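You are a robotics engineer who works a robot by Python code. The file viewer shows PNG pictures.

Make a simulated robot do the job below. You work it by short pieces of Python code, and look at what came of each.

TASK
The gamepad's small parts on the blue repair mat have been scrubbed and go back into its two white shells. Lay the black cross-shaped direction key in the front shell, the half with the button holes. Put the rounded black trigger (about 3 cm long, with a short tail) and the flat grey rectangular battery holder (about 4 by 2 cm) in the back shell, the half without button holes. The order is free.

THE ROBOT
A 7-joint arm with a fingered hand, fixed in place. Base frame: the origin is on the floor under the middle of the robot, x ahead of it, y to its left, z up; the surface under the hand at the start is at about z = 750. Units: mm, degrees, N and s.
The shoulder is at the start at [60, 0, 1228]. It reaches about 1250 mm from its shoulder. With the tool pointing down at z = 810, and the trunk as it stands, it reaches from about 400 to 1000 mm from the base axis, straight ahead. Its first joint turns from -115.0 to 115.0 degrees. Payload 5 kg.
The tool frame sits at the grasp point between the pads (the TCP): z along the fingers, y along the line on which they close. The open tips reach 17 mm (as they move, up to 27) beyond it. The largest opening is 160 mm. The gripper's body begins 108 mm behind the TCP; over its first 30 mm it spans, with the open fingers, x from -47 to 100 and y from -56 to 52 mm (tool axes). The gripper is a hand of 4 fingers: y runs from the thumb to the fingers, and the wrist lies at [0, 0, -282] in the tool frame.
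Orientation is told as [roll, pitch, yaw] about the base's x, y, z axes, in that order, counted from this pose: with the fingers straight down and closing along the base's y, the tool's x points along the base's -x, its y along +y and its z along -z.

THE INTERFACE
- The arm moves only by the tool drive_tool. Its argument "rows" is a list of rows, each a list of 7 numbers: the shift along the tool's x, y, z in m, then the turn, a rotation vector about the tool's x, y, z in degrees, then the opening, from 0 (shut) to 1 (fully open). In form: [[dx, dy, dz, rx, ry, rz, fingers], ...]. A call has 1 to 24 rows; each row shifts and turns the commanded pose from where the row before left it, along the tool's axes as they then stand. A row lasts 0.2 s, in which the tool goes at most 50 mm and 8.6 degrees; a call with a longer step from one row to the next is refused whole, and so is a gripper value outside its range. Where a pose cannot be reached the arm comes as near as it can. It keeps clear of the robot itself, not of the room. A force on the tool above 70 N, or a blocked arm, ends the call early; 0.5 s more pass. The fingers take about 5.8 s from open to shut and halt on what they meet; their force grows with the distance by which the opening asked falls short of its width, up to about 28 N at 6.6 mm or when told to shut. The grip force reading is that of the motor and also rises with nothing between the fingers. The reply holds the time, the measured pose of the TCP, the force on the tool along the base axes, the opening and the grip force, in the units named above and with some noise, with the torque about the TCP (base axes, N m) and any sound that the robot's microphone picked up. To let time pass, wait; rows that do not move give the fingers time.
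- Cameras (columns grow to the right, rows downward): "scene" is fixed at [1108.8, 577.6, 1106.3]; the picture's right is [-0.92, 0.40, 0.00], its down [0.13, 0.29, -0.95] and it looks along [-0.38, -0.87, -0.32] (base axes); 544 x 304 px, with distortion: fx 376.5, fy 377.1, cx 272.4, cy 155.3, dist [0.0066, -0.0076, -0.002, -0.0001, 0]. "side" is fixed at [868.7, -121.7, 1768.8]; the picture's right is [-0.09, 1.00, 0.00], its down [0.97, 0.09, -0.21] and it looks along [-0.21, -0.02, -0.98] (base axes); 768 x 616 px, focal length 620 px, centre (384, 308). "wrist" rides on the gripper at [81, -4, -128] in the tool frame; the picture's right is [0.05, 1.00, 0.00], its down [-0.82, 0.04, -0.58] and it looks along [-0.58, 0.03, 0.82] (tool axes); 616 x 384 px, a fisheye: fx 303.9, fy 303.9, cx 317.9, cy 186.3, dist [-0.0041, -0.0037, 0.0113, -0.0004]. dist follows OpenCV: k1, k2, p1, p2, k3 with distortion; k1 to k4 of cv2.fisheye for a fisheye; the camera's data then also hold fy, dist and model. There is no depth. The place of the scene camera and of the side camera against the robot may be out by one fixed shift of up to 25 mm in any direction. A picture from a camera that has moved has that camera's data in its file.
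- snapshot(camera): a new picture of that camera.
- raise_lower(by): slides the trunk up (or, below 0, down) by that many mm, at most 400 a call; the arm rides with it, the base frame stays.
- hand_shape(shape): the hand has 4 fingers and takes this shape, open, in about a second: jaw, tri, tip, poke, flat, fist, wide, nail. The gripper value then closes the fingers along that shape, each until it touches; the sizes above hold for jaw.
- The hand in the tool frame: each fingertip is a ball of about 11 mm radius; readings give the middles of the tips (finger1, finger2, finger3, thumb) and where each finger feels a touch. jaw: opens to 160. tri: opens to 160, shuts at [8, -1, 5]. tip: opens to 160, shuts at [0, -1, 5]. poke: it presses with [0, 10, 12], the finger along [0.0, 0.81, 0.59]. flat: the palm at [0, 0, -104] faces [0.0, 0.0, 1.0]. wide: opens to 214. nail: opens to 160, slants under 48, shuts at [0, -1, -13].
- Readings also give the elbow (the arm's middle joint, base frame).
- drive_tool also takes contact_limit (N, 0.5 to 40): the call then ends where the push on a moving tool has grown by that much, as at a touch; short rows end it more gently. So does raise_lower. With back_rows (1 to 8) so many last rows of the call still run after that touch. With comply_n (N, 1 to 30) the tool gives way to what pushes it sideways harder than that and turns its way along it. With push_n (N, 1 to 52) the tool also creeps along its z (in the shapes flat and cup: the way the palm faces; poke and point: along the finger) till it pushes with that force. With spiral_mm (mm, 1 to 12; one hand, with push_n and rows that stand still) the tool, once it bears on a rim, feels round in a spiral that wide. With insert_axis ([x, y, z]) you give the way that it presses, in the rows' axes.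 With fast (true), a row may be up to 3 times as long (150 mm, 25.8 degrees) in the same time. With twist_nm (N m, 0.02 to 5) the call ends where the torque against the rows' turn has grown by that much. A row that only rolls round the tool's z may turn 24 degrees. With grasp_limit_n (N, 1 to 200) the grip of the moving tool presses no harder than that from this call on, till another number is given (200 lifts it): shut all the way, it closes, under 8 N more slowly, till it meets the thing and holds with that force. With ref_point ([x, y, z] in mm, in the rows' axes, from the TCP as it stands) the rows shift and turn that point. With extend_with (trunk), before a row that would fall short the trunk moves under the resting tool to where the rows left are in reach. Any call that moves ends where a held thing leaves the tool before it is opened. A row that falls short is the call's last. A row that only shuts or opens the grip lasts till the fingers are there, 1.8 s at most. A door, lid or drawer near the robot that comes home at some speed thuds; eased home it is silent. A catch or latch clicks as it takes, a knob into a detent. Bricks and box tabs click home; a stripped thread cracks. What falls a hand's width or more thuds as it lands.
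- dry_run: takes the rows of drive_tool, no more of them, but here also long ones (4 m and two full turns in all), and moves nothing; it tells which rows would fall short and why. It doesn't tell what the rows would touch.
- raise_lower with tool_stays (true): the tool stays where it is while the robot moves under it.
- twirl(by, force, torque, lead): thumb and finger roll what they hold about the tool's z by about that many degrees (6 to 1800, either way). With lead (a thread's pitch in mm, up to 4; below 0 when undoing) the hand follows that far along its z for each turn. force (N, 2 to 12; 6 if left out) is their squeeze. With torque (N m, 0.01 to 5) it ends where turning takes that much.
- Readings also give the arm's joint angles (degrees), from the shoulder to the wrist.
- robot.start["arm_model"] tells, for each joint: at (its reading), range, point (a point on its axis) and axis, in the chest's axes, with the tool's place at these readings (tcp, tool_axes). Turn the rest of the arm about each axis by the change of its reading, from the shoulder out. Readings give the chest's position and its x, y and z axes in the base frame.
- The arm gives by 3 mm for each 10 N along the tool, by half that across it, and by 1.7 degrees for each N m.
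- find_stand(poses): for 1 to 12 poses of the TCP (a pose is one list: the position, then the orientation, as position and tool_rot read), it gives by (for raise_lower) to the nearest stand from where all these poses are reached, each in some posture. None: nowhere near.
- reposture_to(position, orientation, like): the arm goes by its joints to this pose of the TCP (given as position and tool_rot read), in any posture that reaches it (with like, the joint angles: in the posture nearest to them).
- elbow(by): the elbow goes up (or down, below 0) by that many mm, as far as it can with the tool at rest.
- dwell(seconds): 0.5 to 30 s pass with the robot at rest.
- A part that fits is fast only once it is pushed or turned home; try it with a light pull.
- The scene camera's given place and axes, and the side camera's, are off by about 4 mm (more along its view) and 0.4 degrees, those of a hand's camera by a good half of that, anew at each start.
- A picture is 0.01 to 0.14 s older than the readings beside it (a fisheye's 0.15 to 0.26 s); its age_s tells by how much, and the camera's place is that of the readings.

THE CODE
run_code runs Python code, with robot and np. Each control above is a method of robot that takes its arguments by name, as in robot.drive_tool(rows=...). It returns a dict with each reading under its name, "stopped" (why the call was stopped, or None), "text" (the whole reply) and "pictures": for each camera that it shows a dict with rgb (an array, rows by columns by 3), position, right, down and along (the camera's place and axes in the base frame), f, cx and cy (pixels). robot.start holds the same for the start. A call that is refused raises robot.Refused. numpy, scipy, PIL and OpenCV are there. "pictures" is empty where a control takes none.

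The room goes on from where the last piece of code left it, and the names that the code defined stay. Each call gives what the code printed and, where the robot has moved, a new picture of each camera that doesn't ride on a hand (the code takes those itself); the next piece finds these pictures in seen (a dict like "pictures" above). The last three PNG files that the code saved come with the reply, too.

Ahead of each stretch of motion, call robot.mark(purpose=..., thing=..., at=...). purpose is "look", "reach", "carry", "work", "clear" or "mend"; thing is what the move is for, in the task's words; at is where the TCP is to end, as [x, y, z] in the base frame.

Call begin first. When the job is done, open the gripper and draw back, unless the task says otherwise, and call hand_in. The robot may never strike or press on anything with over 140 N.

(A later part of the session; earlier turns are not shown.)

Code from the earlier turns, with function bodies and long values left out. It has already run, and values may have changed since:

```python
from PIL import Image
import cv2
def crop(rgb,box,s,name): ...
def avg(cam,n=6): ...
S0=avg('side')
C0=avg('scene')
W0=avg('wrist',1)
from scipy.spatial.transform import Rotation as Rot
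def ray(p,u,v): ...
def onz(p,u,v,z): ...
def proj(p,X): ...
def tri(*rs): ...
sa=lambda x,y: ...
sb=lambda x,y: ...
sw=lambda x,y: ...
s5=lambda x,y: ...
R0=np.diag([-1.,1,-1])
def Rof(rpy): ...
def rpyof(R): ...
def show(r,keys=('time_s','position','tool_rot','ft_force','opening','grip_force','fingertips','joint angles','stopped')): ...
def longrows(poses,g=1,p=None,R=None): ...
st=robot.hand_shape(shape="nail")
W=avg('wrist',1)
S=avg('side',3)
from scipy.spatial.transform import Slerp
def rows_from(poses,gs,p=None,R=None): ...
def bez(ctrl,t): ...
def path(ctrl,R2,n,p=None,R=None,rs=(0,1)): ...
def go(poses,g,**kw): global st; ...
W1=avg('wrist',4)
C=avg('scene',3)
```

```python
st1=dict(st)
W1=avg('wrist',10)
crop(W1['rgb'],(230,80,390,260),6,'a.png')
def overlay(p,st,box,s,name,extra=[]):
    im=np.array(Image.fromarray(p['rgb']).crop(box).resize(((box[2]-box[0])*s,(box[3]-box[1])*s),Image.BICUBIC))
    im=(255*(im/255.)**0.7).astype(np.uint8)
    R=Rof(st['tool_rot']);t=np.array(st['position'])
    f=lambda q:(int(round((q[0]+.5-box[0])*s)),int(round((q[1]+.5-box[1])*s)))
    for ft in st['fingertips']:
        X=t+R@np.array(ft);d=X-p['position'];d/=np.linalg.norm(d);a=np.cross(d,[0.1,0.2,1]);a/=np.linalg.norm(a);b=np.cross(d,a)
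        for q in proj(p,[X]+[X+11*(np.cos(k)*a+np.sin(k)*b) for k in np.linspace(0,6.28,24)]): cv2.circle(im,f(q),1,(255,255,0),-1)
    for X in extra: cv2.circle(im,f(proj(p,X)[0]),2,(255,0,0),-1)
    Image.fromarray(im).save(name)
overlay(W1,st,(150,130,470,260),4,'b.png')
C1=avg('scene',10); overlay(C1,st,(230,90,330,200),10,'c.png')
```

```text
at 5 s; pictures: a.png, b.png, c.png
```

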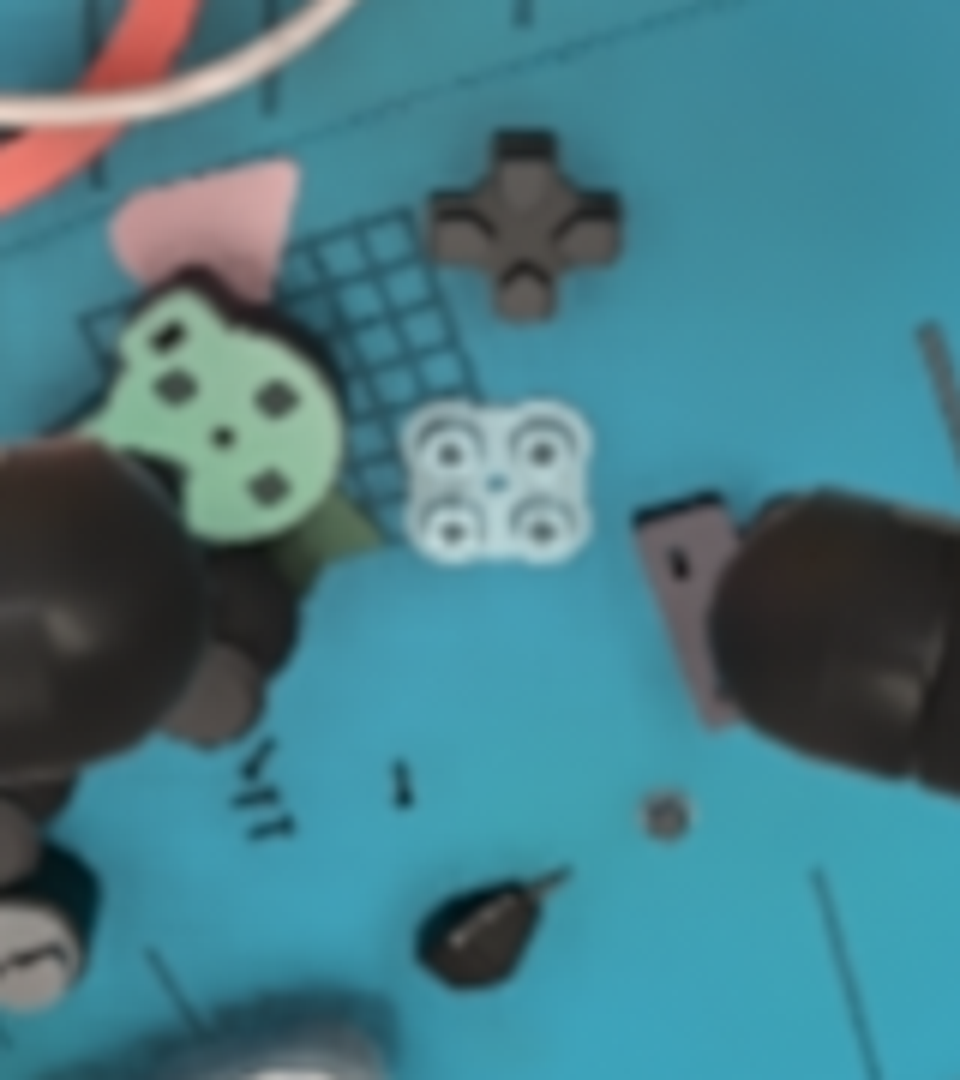

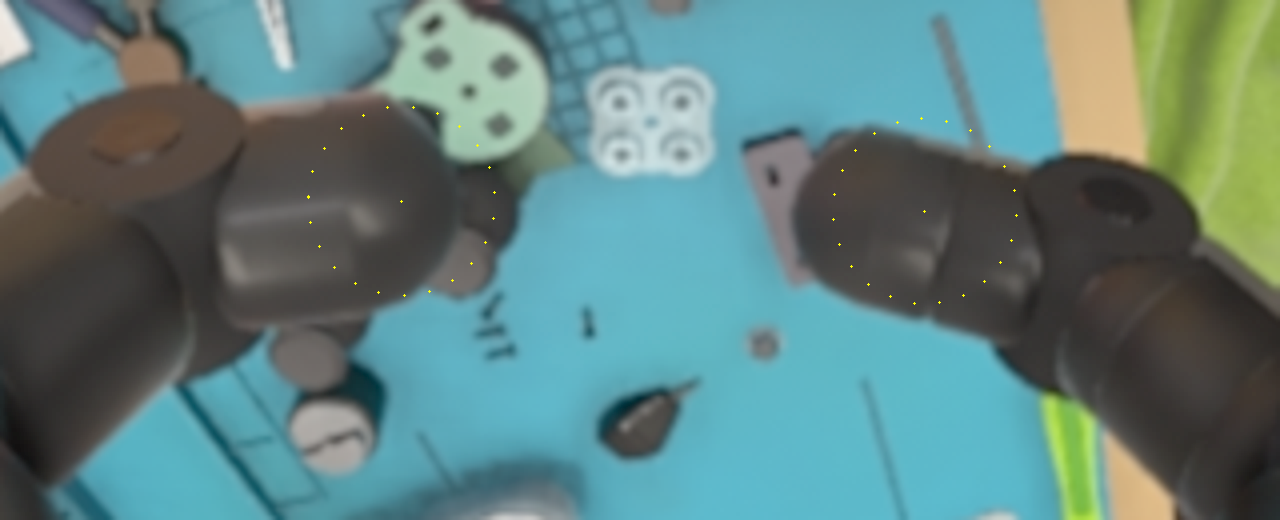

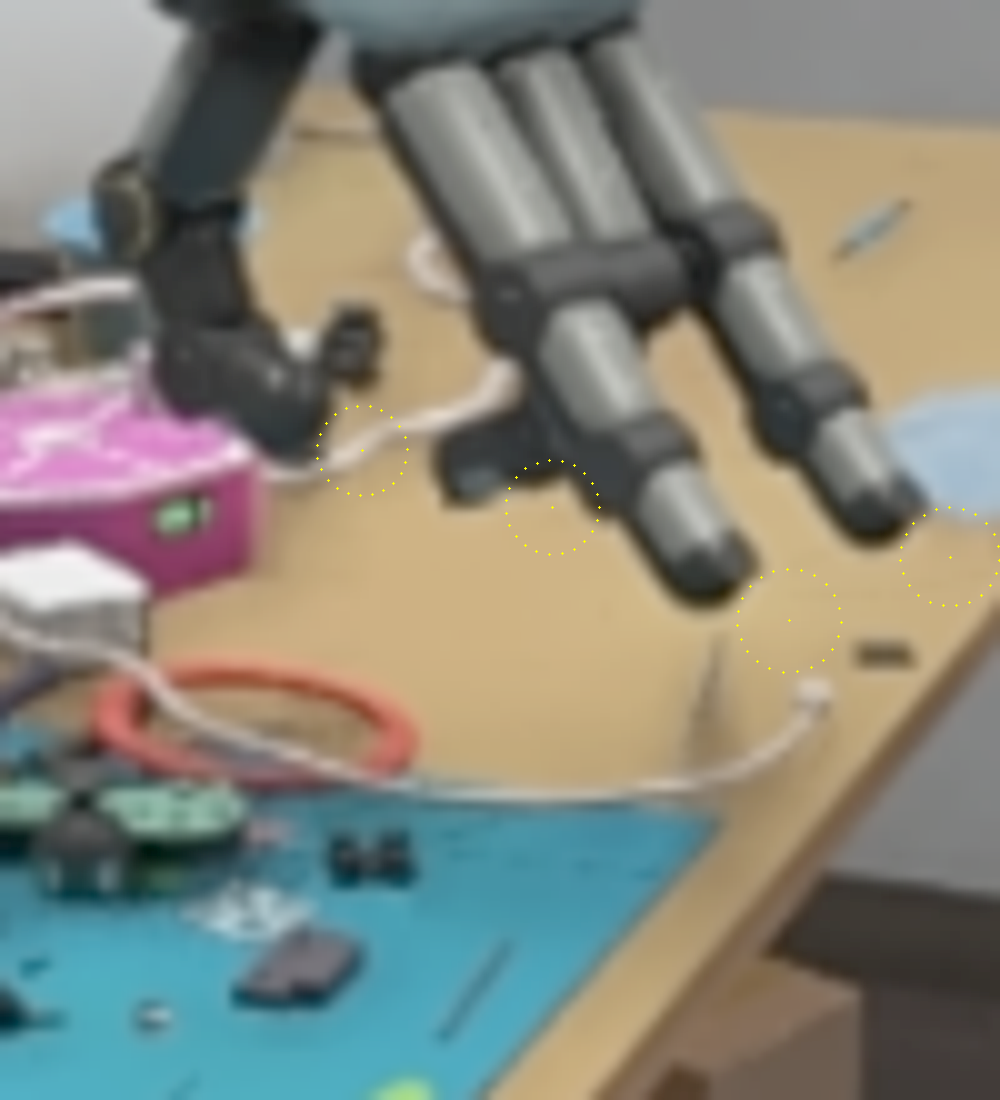

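```python
from scipy.optimize import least_squares
cr=lambda ox,oy,s:(lambda x,y:(ox+x/s-.5,oy+y/s-.5))
w1=cr(230,80,6);w1b=cr(150,130,4);c1=cr(230,90,10);c0=cr(290,0,8);s0=cr(60,0,4);f2=cr(0,0,2)
W0['Rt']=Rof([0,0,0]);W1['Rt']=Rof(st1['tool_rot'])
views={'S':S0,'C':C0,'W0':W0,'W1':W1}
obs={
'pad2':{'W1':w1(497,483),'S':sa(487,408),'C':sb(750,246),'W0':sw(723,447)},
'btn':{'W1':w1(665,817),'S':sa(663,590),'C':sb(692,305),'W0':sw(825,530)},
'line':{'W1':w1(817,872),'S':sa(777,602),'C':sb(718,346)},
'line2':{'W1':w1(150,948),'S':sa(393,841)},
'bar':{'W1':w1(927,325),'S':sa(658,242),'C':sb(905,266),'W0':sw(872,345)},
'grid':{'W1':w1(410,210),'S':sa(396,283)},
'pcb':{'W1':w1(223,437),'S':sa(336,404)},
'screw':{'W1':w1(402,785),'S':sa(507,628),'W0':sw(712,553),'C':sb(621,279)},
'corner':{'W1':f2(762,19),'C':sb(1030,190),'W0':sw(785,133)},
'pad':{'W1':f2(790,533),'S':sa(1020,788),'C':sb(675,445)},
'key':{'W1':w1(525,232),'S':sa(450,265),'C':sb(823,210),'W0':sw(711,372)},
}
known=[]
t0=np.array([445.3,-412.5,1047.8]);ft0=[[29.8,124.2,-14.6],[0.1,90.3,6.6],[-29.3,123.9,-14.1],[-0.8,-92.4,3.3]]
F0=[t0+R0@np.array(f) for f in ft0];F1=[np.array(st1['position'])+W1['Rt']@np.array(f) for f in st1['fingertips']]
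known+=[('C',F0[0],c0(667,342),1),('C',F0[1],c0(532,400),1),('C',F0[2],c0(520,343),1),('C',F0[3],c0(260,378),1),('S',F0[0],s0(898,256),1.5),('S',F0[2],s0(870,430),1.5),('S',F0[3],s0(218,322),1.5)]
known+=[('C',F1[0],c1(872,497),.7),('C',F1[1],c1(478,460),1),('C',F1[2],c1(705,555),.7),('C',F1[3],c1(290,410),1),('W1',F1[3],w1b(365,204),1.2),('W1',F1[1],w1b(886,215),1.2)]
def corr(p,x,kind):
    q=dict(p)
    if kind[0]=='W': dt=p['Rt']@x[0:3];dr=p['Rt']@x[3:6]
    elif kind[0]=='S': dt=x[6:9]+x[9:12];dr=x[12:15]
    else: dt=x[6:9]+x[15:18];dr=x[18:21]
    M=Rot.from_rotvec(dr,degrees=True).as_matrix();q['position']=p['position']+dt
    for k in('right','down','along'):q[k]=M@p[k]
    return q
flat=['line','line2','bar','grid','corner'];zmat_prior=None
def BA():
    global cal,PT
    names=list(obs)
    x0=np.r_[np.zeros(21),752,np.concatenate([tri(*[ray(views[v],*uv) for v,uv in obs[n].items()])[0] for n in names])]
    sig=np.r_[[2.5]*3,[.25]*3,[14]*3,[4]*3,[.4]*3,[4]*3,[.4]*3]
    def res(x):
        V={k:corr(p,x,k) for k,p in views.items()};r=list(x[:21]/sig)
        for i,n in enumerate(names):
            X=x[22+3*i:25+3*i]
            for v,uv in obs[n].items(): r+=list((proj(V[v],X)[0]-uv)/0.6)
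            if n in flat:r.append((X[2]-x[21])/.5)
        for v,X,uv,s in known:r+=list((proj(V[v],X)[0]-uv)/s)
        if zmat_prior:r.append((x[21]-zmat_prior)/.7)
        return np.array(r)
    s=least_squares(res,x0,loss='soft_l1');cal=s.x[:22];PT={n:s.x[22+3*i:25+3*i] for i,n in enumerate(names)}
    print(np.round(cal,2).tolist(),'rms',np.sqrt(np.mean(s.fun**2)),'max',abs(s.fun).max());print(PT)
BA()
Wc=corr(W1,cal,'W');Sc=corr(S0,cal,'S');Cc=corr(C0,cal,'C')
zm=cal[21]
b=onz(Wc,*w1(525,130),zm);print('near arm base',b)
for h in(6,8,10):
    print(h,[onz(Wc,*w1(*q),zm+h) for q in[(525,160),(525,322),(430,238),(622,238)]])
```

```text
[1.36, 3.72, 0.4, -0.3, -0.28, -0.1, -8.9, 7.12, -10.24, 0.26, -1.79, 0.56, -0.2, -0.03, 0.13, -0.9, 2.56, -1.3, -0.03, -0.04, -0.31, 752.84] rms 0.39329539201041935 max 1.4868031081852338
{'pad2': array([ 803.1, -195.2,  754.1]), 'btn': array([ 845.8, -143.6,  756. ]), 'line': array([ 846.8, -113.1,  753. ]), 'line2': array([ 916.8, -207.6,  752.8]), 'bar': array([ 753.9, -153.7,  752.9]), 'grid': array([ 771.6, -223.9,  752.8]), 'pcb': array([ 806.4, -234.3,  767. ]), 'screw': array([ 860.2, -183.8,  754.1]), 'corner': array([ 668.9, -208.9,  752.8]), 'pad': array([887.6, -45.1, 753.8]), 'key': array([ 765.8, -209.7,  756.9])}
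near arm base [ 754.6 -215.6  752.8]
6 [array([ 756.3, -214.7,  758.8]), array([ 776.8, -204.2,  758.8]), array([ 771.5, -220.7,  758.8]), array([ 760.2, -198.6,  758.8])]
8 [array([ 755.7, -215. ,  760.8]), array([ 775.9, -204.7,  760.8]), array([ 770.7, -221. ,  760.8]), array([ 759.5, -199.1,  760.8])]
10 [array([ 755. , -215.4,  762.8]), array([ 775.1, -205.1,  762.8]), array([ 769.9, -221.3,  762.8]), array([ 758.8, -199.6,  762.8])]
at 5 s; pictures: none, as the robot has not moved
```

```python
S1=avg('side',16);C1=avg('scene',20)
def gcrop(rgb,box,s,name,g=1.0):
    im=np.array(Image.fromarray(rgb).crop(box).resize(((box[2]-box[0])*s,(box[3]-box[1])*s),Image.LANCZOS))
    Image.fromarray((255*(im/255.)**g).astype(np.uint8)).save(name)
gcrop(S1['rgb'],(420,465,545,585),9,'a.png',1.6)
gcrop(C1['rgb'],(135,170,265,285),9,'b.png',1.0)
gcrop(S1['rgb'],(305,460,425,585),9,'c.png',1.6)
```

```text
at 5 s; pictures: a.png, b.png, c.png
```

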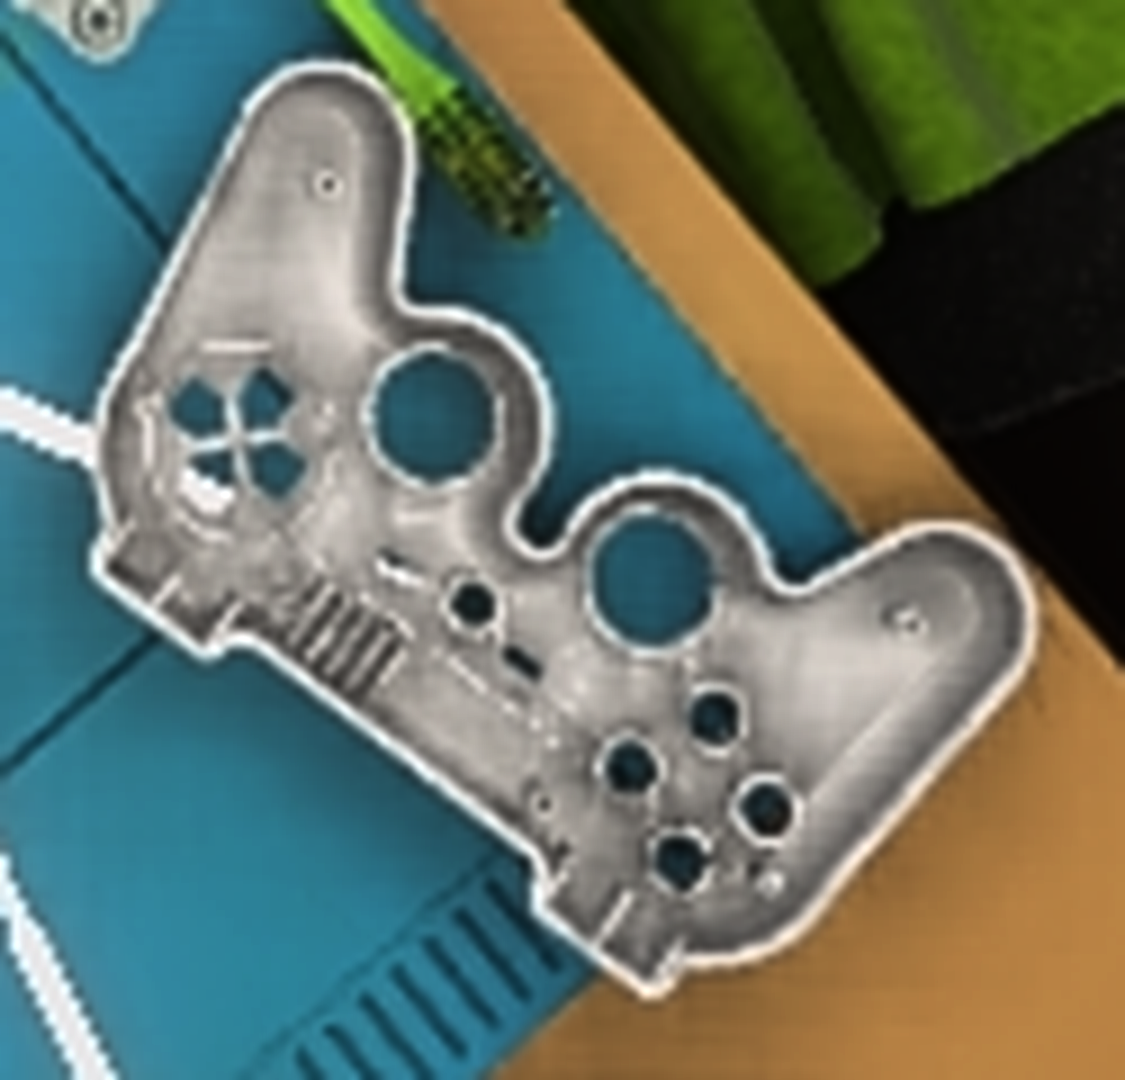

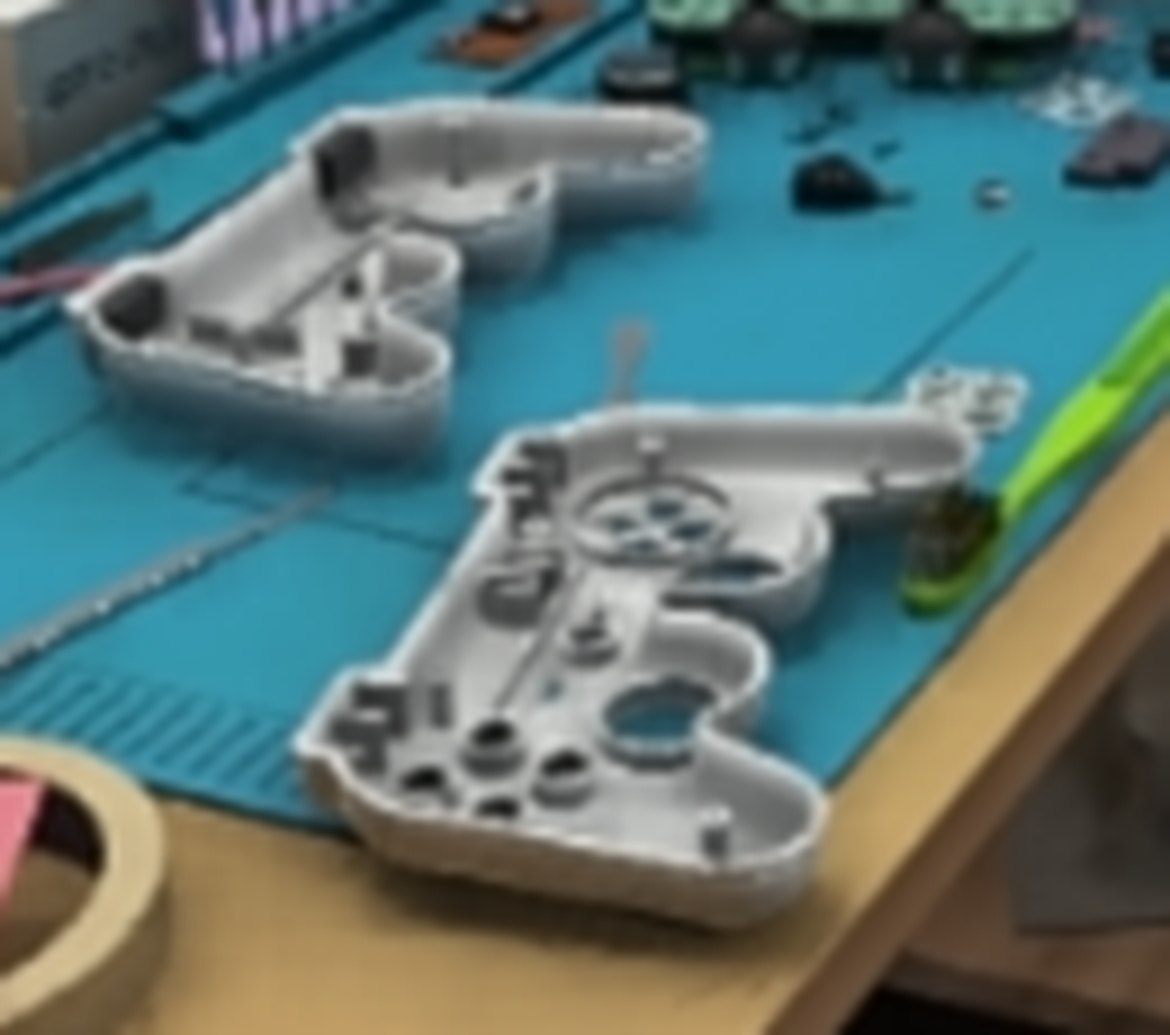

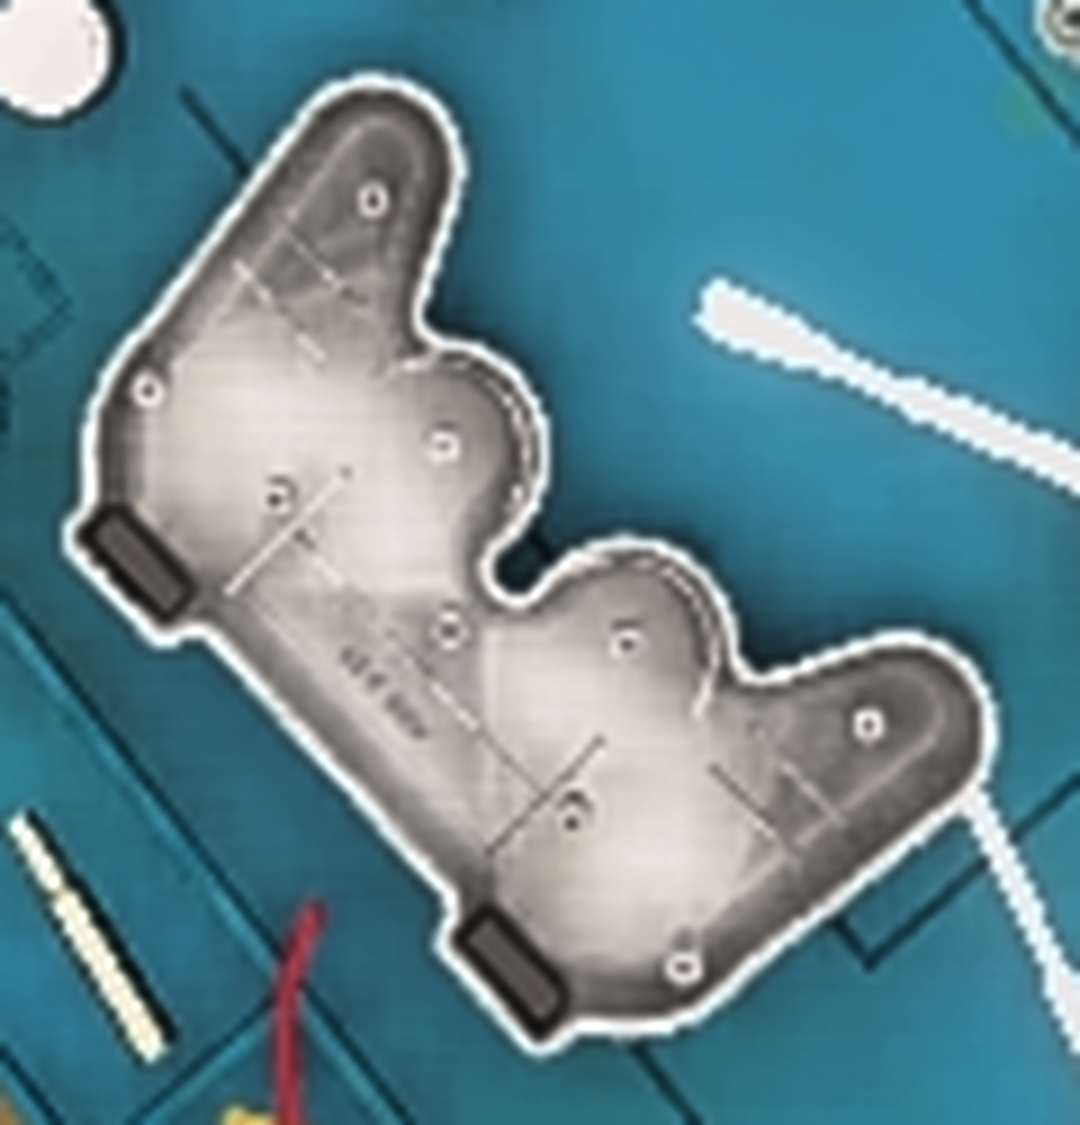

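```python
fa=cr(420,465,9);fb=cr(135,170,9);fc=cr(305,460,9)
for n,a,b in [('dpad c',fa(237,438),fb(654,527)),('post dpad',fa(148,408),fb(652,441)),('f corner1',fa(97,570),fb(503,436)),('f corner2',fa(205,655),fb(477,490)),('f corner4',fa(655,995),fb(298,748)),('btn1',fa(630,767),fb(493,733)),('btn2',fa(715,717),fb(565,763)),('ps',fa(472,603),fb(592,632)),('postR',fa(906,622),fb(714,816)),('stick',fa(650,580),fb(662,707)),('f notch',fa(800,592),fb(700,728)),
 ('b post',fc(148,389),fb(455,122)),('b corner',fc(540,1048),fb(68,305)),('b corner1',fc(160,637),fb(292,152)),('b notch',fc(515,602),fb(378,232)),('b notch2',fc(745,680),fb(378,305)),('b postR',fc(868,724),fb(358,338))]:
    X,e=tri(ray(Sc,*a),ray(Cc,*b));print(n,X,round(e[0],1))
def ortho(p,x0,x1,y0,y1,z,s,name,g=1,marks=[],grid=10):
    xs=np.arange(x0,x1,1/s);ys=np.arange(y0,y1,1/s);X,Y=np.meshgrid(xs,ys,indexing='ij')
    uv=proj(p,np.stack([X.ravel(),Y.ravel(),np.full(X.size,z)],1)).reshape(*X.shape,2).astype(np.float32)
    im=cv2.remap(p['rgb'],uv[...,0],uv[...,1],cv2.INTER_CUBIC);im=(255*(im/255.)**g).astype(np.uint8);o=im.copy()
    for x in range(int(np.ceil(x0/grid)*grid),x1,grid): cv2.line(o,(0,int((x-x0)*s)),(im.shape[1],int((x-x0)*s)),(255,255,0),1)
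    for y in range(int(np.ceil(y0/grid)*grid),y1,grid): cv2.line(o,(int((y-y0)*s),0),(int((y-y0)*s),im.shape[0]),(255,255,0),1)
    im=cv2.addWeighted(im,.75,o,.25,0)
    for x in range(int(np.ceil(x0/grid)*grid),x1,grid): cv2.putText(im,str(x),(2,int((x-x0)*s)-2),0,.45,(255,255,0),1)
    for y in range(int(np.ceil(y0/grid)*grid),y1,grid): cv2.putText(im,str(y),(int((y-y0)*s)+2,12),0,.45,(255,255,0),1)
    for m in marks: cv2.circle(im,(int((m[1]-y0)*s),int((m[0]-x0)*s)),int(m[2]*s),(255,0,0),1)
    Image.fromarray(im).save(name)
ortho(Sc,880,1070,-60,140,765,6,'a.png',1.5)
ortho(Sc,900,1080,-230,-40,765,6,'b.png',1.5)
ortho(Sc,720,930,-270,-70,758,5,'c.png',1)
```

```text
dpad c [964.1 -13.9 755.3] 0.4
post dpad [959.6 -30.4 765.6] 0.4
f corner1 [987.3 -37.5 769.2] 1.5
f corner2 [997.9 -18.  769. ] 0.3
f corner4 [1044.4   60.4  768.9] 0.5
btn1 [1010.4   55.6  760.3] 0.6
btn2 [1000.9   69.5  760. ] 0.5
ps [986.4  27.5 759.5] 0.2
postR [982.3 100.1 763.1] 0.6
stick [980.3  57.3 759. ] 0.7
f notch [978.9  80.9 768.1] 0.9
b post [ 965.  -206.5  770. ] 0.3
b corner [1063.3 -129.6  772.6] 0.5
b corner1 [1005.  -199.8  771.3] 0.3
b notch [ 994.2 -141.1  772.6] 1.0
b notch2 [1002.  -101.2  773.3] 0.2
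b postR [1008.1  -80.5  775.9] 1.7
at 5 s; pictures: a.png, b.png, c.png
```

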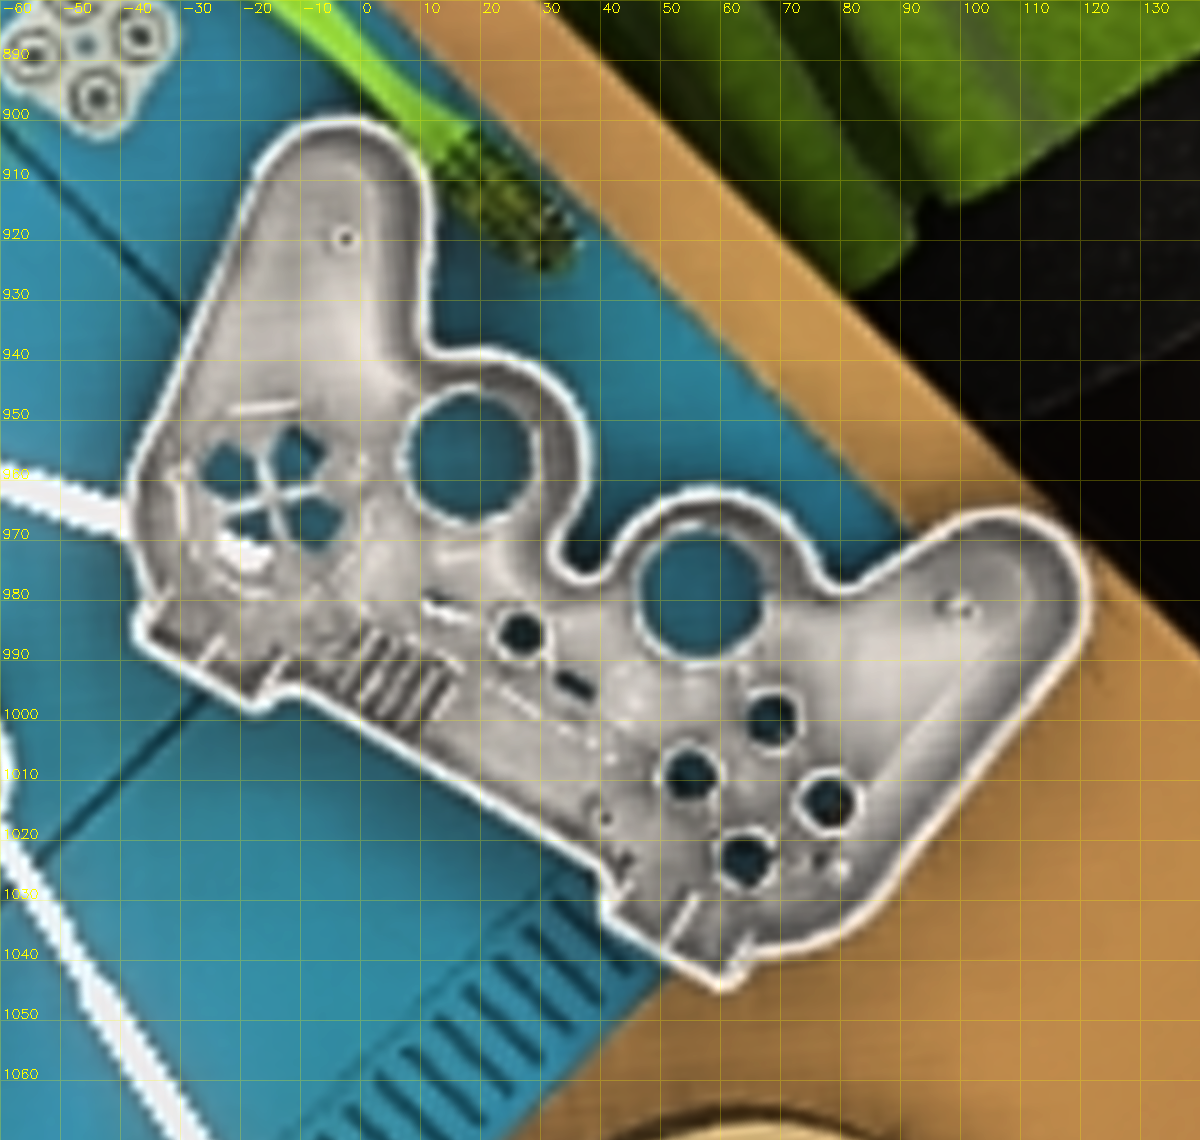

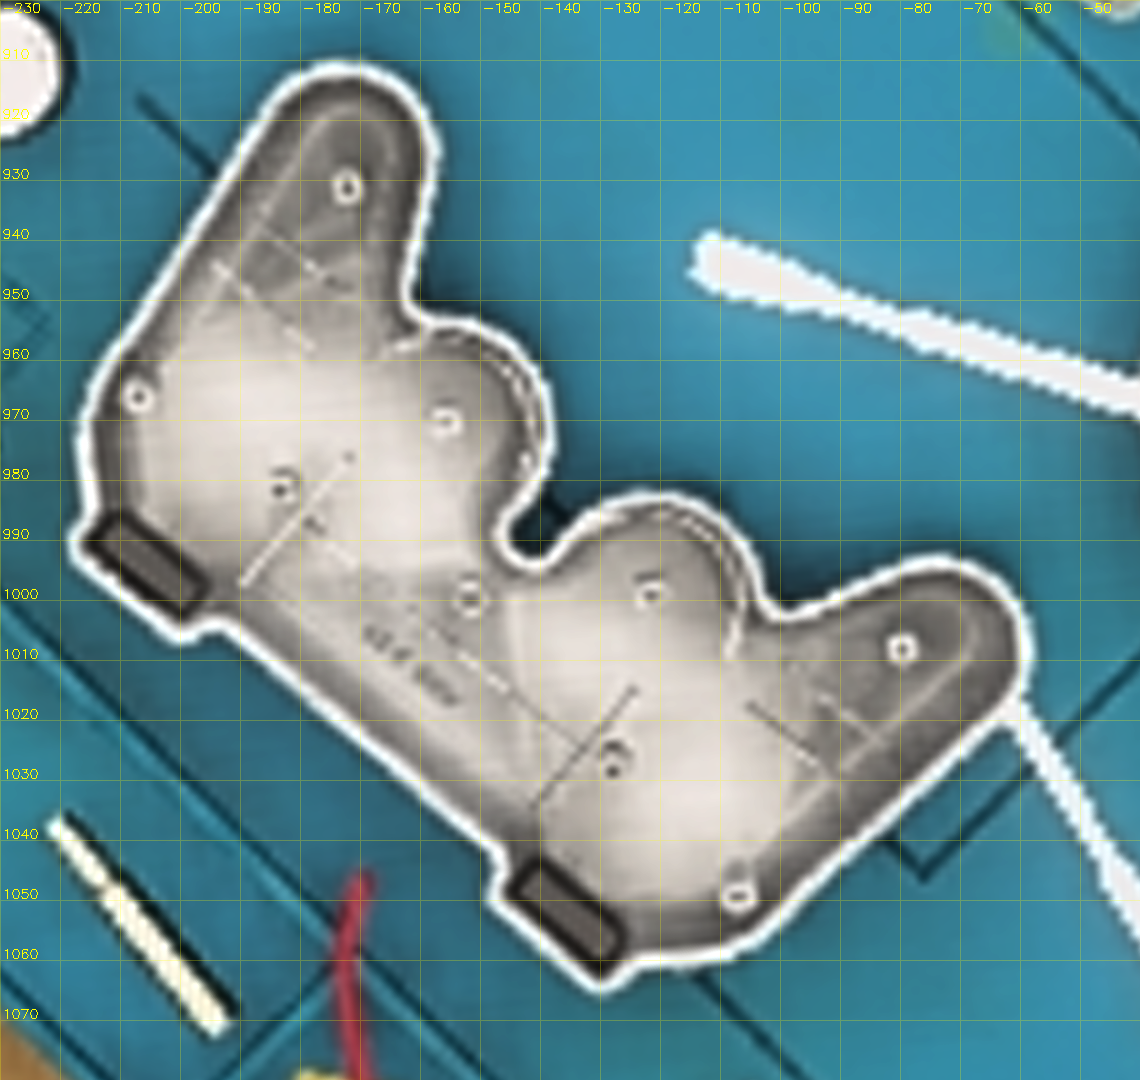

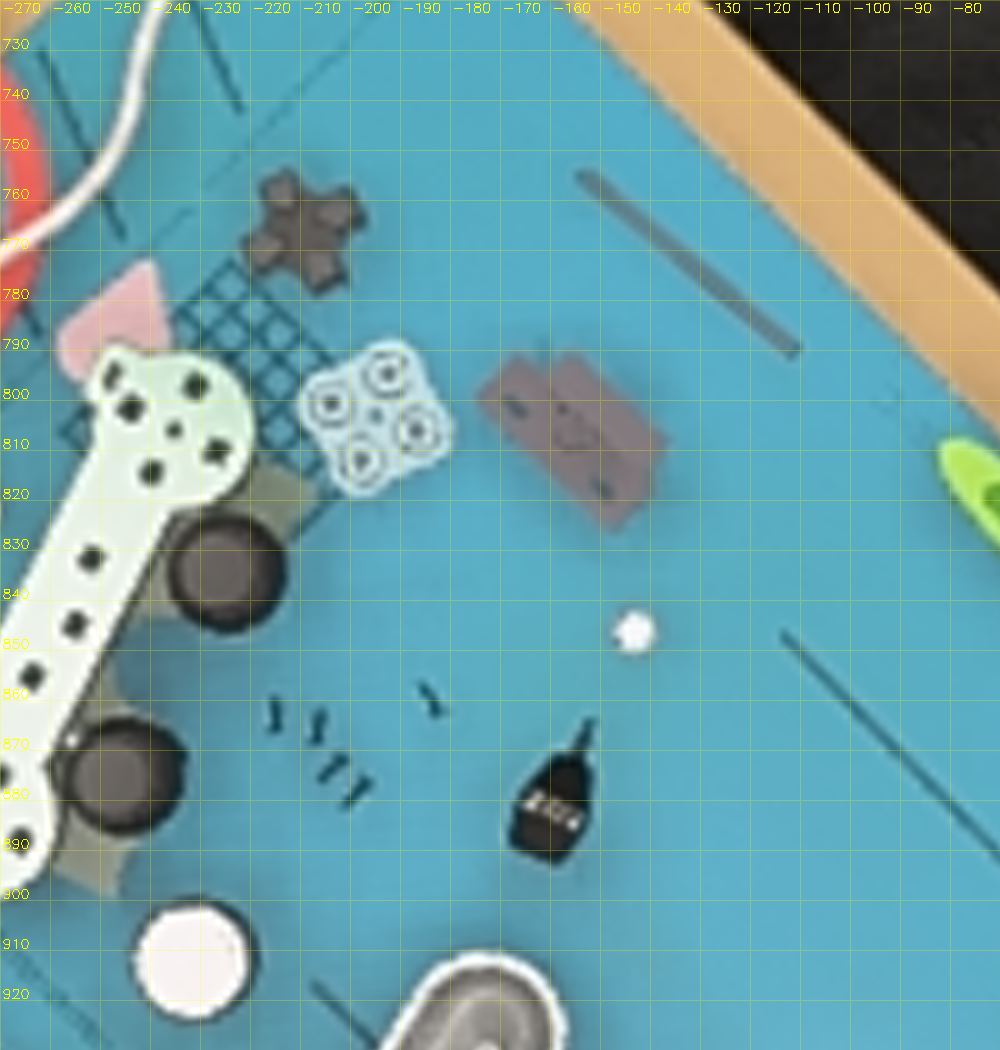

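```python
def ontoolx(p,uv,st,x=0):
    o,d=ray(p,*uv);R=Rof(st['tool_rot']);o=R.T@(o-np.array(st['position']));d=R.T@d;return o+d*(x-o[0])/d[0]
print('thumb joint',ontoolx(Wc,w1b(136,140),st1,13),ontoolx(Cc,c1(200,365),st1),ontoolx(Cc,c1(290,410),st1))
print('finger joint',ontoolx(Wc,w1b(1115,203),st1,12),ontoolx(Cc,c1(478,460),st1))
ortho(Sc,720,830,-300,-170,760,8,'a.png')
ortho(Wc,720,830,-300,-170,760,8,'b.png')
# cable: points in the side picture, matched to the wrist picture's cable curve
wc=np.array([f2(*q) for q in [(260,146),(300,152),(340,164),(380,182),(420,193),(460,198),(500,194),(540,182),(570,162),(590,135),(610,108),(640,88),(680,67)]])
wcc=np.concatenate([np.linspace(a,b,20) for a,b in zip(wc[:-1],wc[1:])])
for q in [(50,279),(120,283),(180,275),(240,248),(290,220),(325,180),(345,130),(370,80)]:
    best=min(((np.min(np.linalg.norm(wcc-proj(Wc,onz(Sc,*sa(*q),z))[0],axis=1)),z) for z in np.arange(750,800,.5)))
    print(onz(Sc,*sa(*q),best[1]),round(best[0],2))
gcrop(C1['rgb'],(235,105,300,150),16,'c.png',0.6)
```

```text
thumb joint [ 13.  -56.1 -21.7] [  0.  -64.  -17.8] [  0.  -32.6 -11.7]
finger joint [ 12.   51.3 -24.5] [  0.   29.1 -10.6]
[ 781.  -313.5  769.5] 0.34
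[ 780.2 -295.1  768. ] 0.16
[ 776.5 -279.6  767.5] 0.26
[ 767.9 -264.3  769. ] 0.38
[ 758.8 -252.6  764.5] 0.34
[ 746.6 -245.2  759. ] 0.19
[ 731.9 -242.1  754. ] 0.18
[ 717.5 -237.   753. ] 0.08
at 5 s; pictures: a.png, b.png, c.png
```

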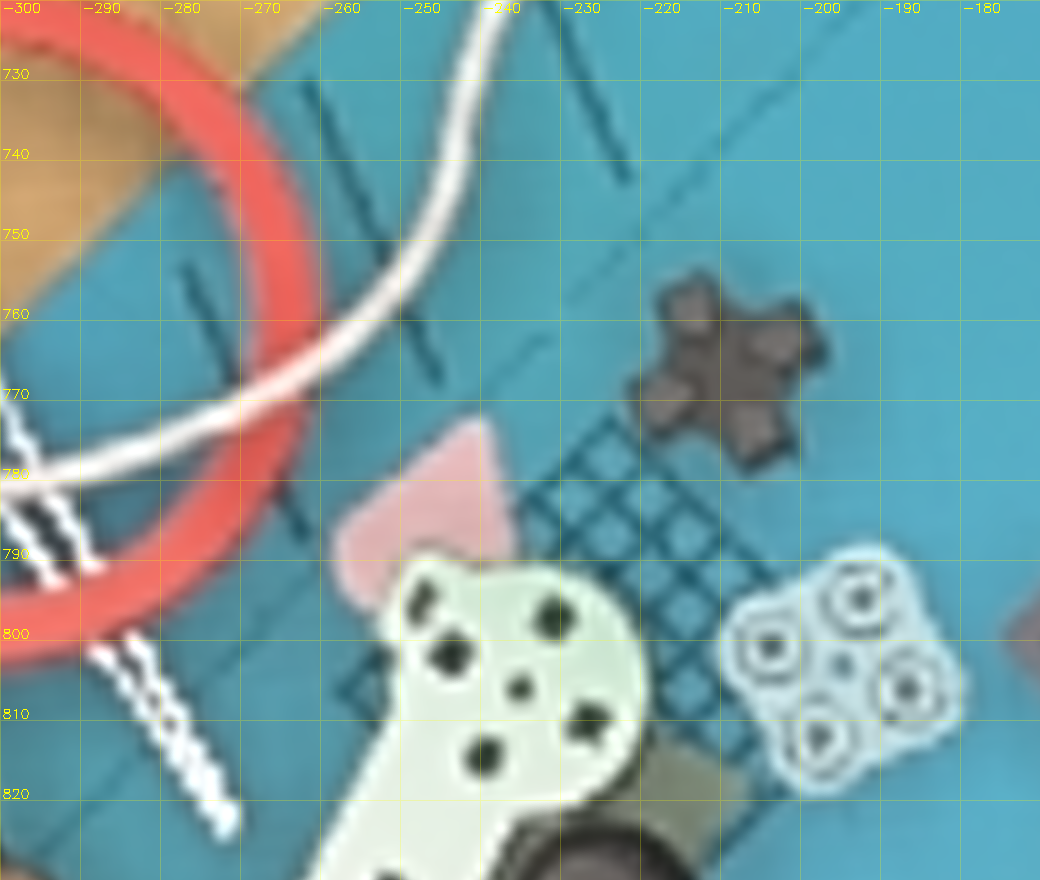

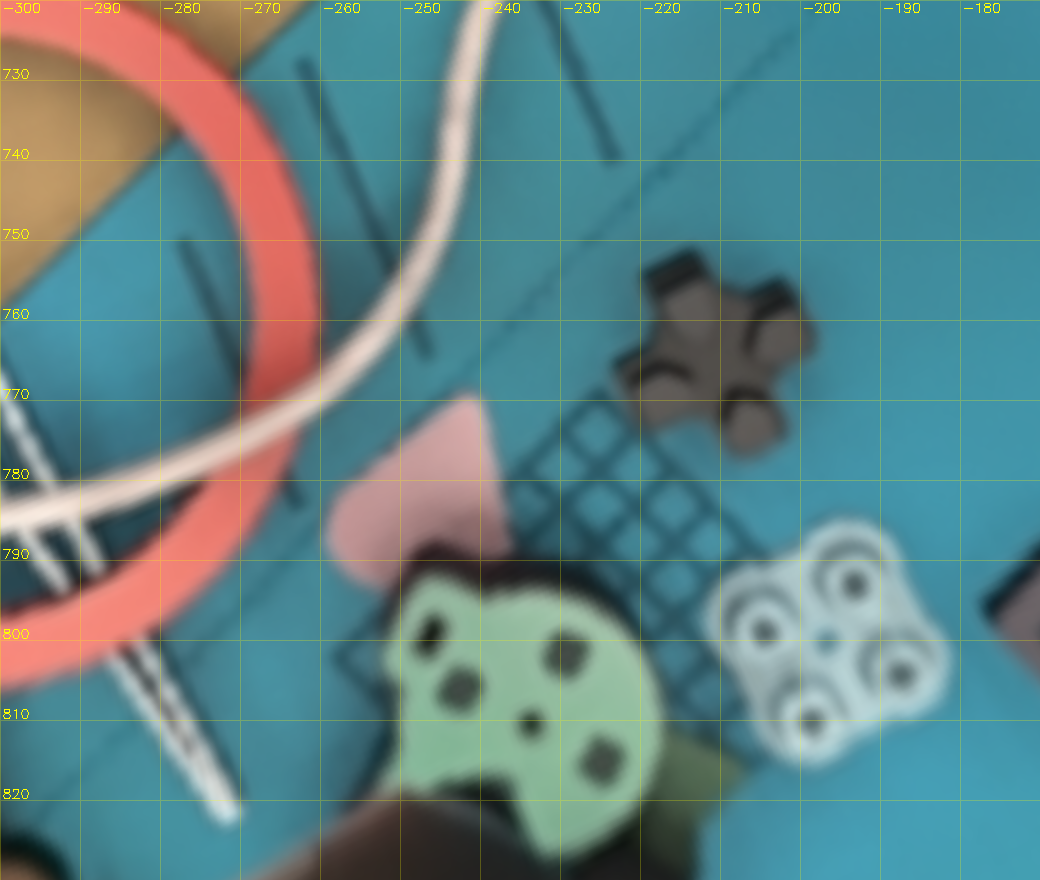

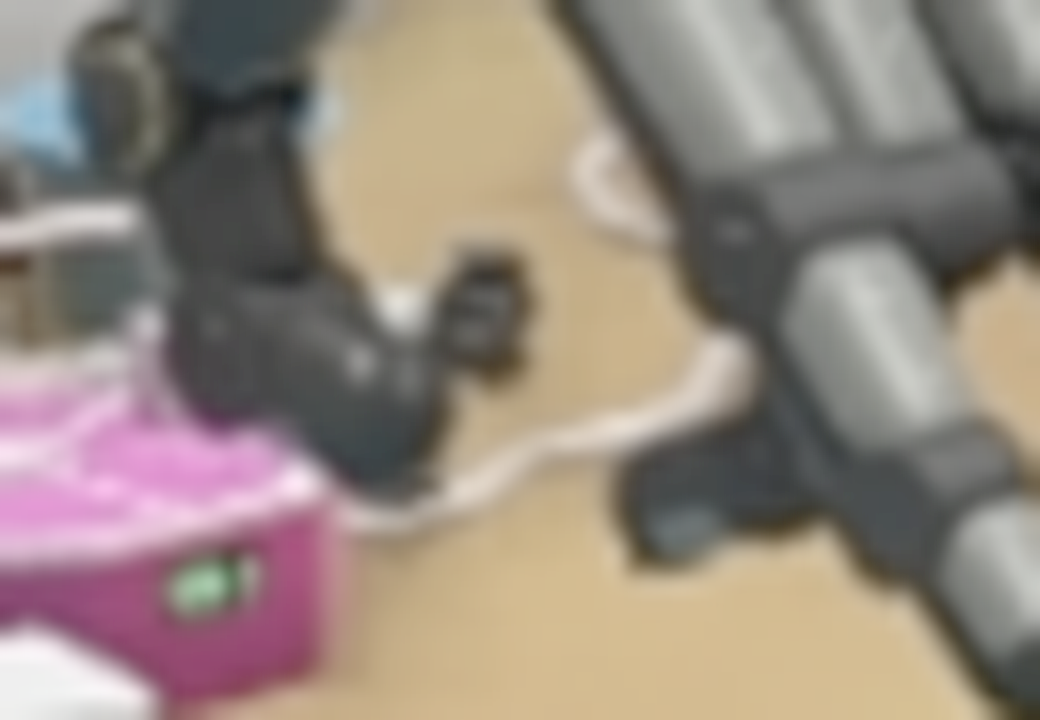

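```python
robot.mark(purpose="reach",thing="flat grey rectangular battery holder",at=[806,-155,753])
go(path([[795,-170,835],[805,-155,795]],Rof([0,0,49]),9),33/160)
st2=dict(st);W2=avg('wrist',10);W2['Rt']=Rof(st['tool_rot']);W2c=corr(W2,cal,'W')
overlay(W2c,st,(170,70,470,300),4,'a.png')
ortho(W2c,765,860,-215,-115,758,10,'b.png')
C2=avg('scene',10);overlay(corr(C2,cal,'C'),st,(215,130,325,215),10,'c.png')
```

```text
time_s: 7.6
position: [807.0, -156.4, 794.9]
tool_rot: [0.1, 0.0, 49.1]
ft_force: [0.4, 0.4, -0.5]
ft_torque: [0.02, -0.01, 0.05]
opening: 31.8
grip_force: 0.0
shape: nail
fingertips: [[29.6, 124.8, -14.9], [0.5, 26.7, -10.5], [-29.8, 124.9, -14.9], [0.8, -28.9, -13.8]]
joint angles: [28.9, 65.5, 27.0, 82.5, -38.4, 41.6, -125.3]
elbow: [482.0, -210.9, 1400.1]
joints allow a turn about the tool's z of: [360.0, -60.0]
trunk travel left (down, up): [-583.0, 407.0]
chest position: [-0.1, 1.0, 1227.1]
chest axes: [[1.0, 0.0, -0.0001], [0.0, 1.0, -0.0001], [0.0001, 0.0001, 1.0]]
at 8 s; pictures: scene, side, a.png, b.png, c.png
```

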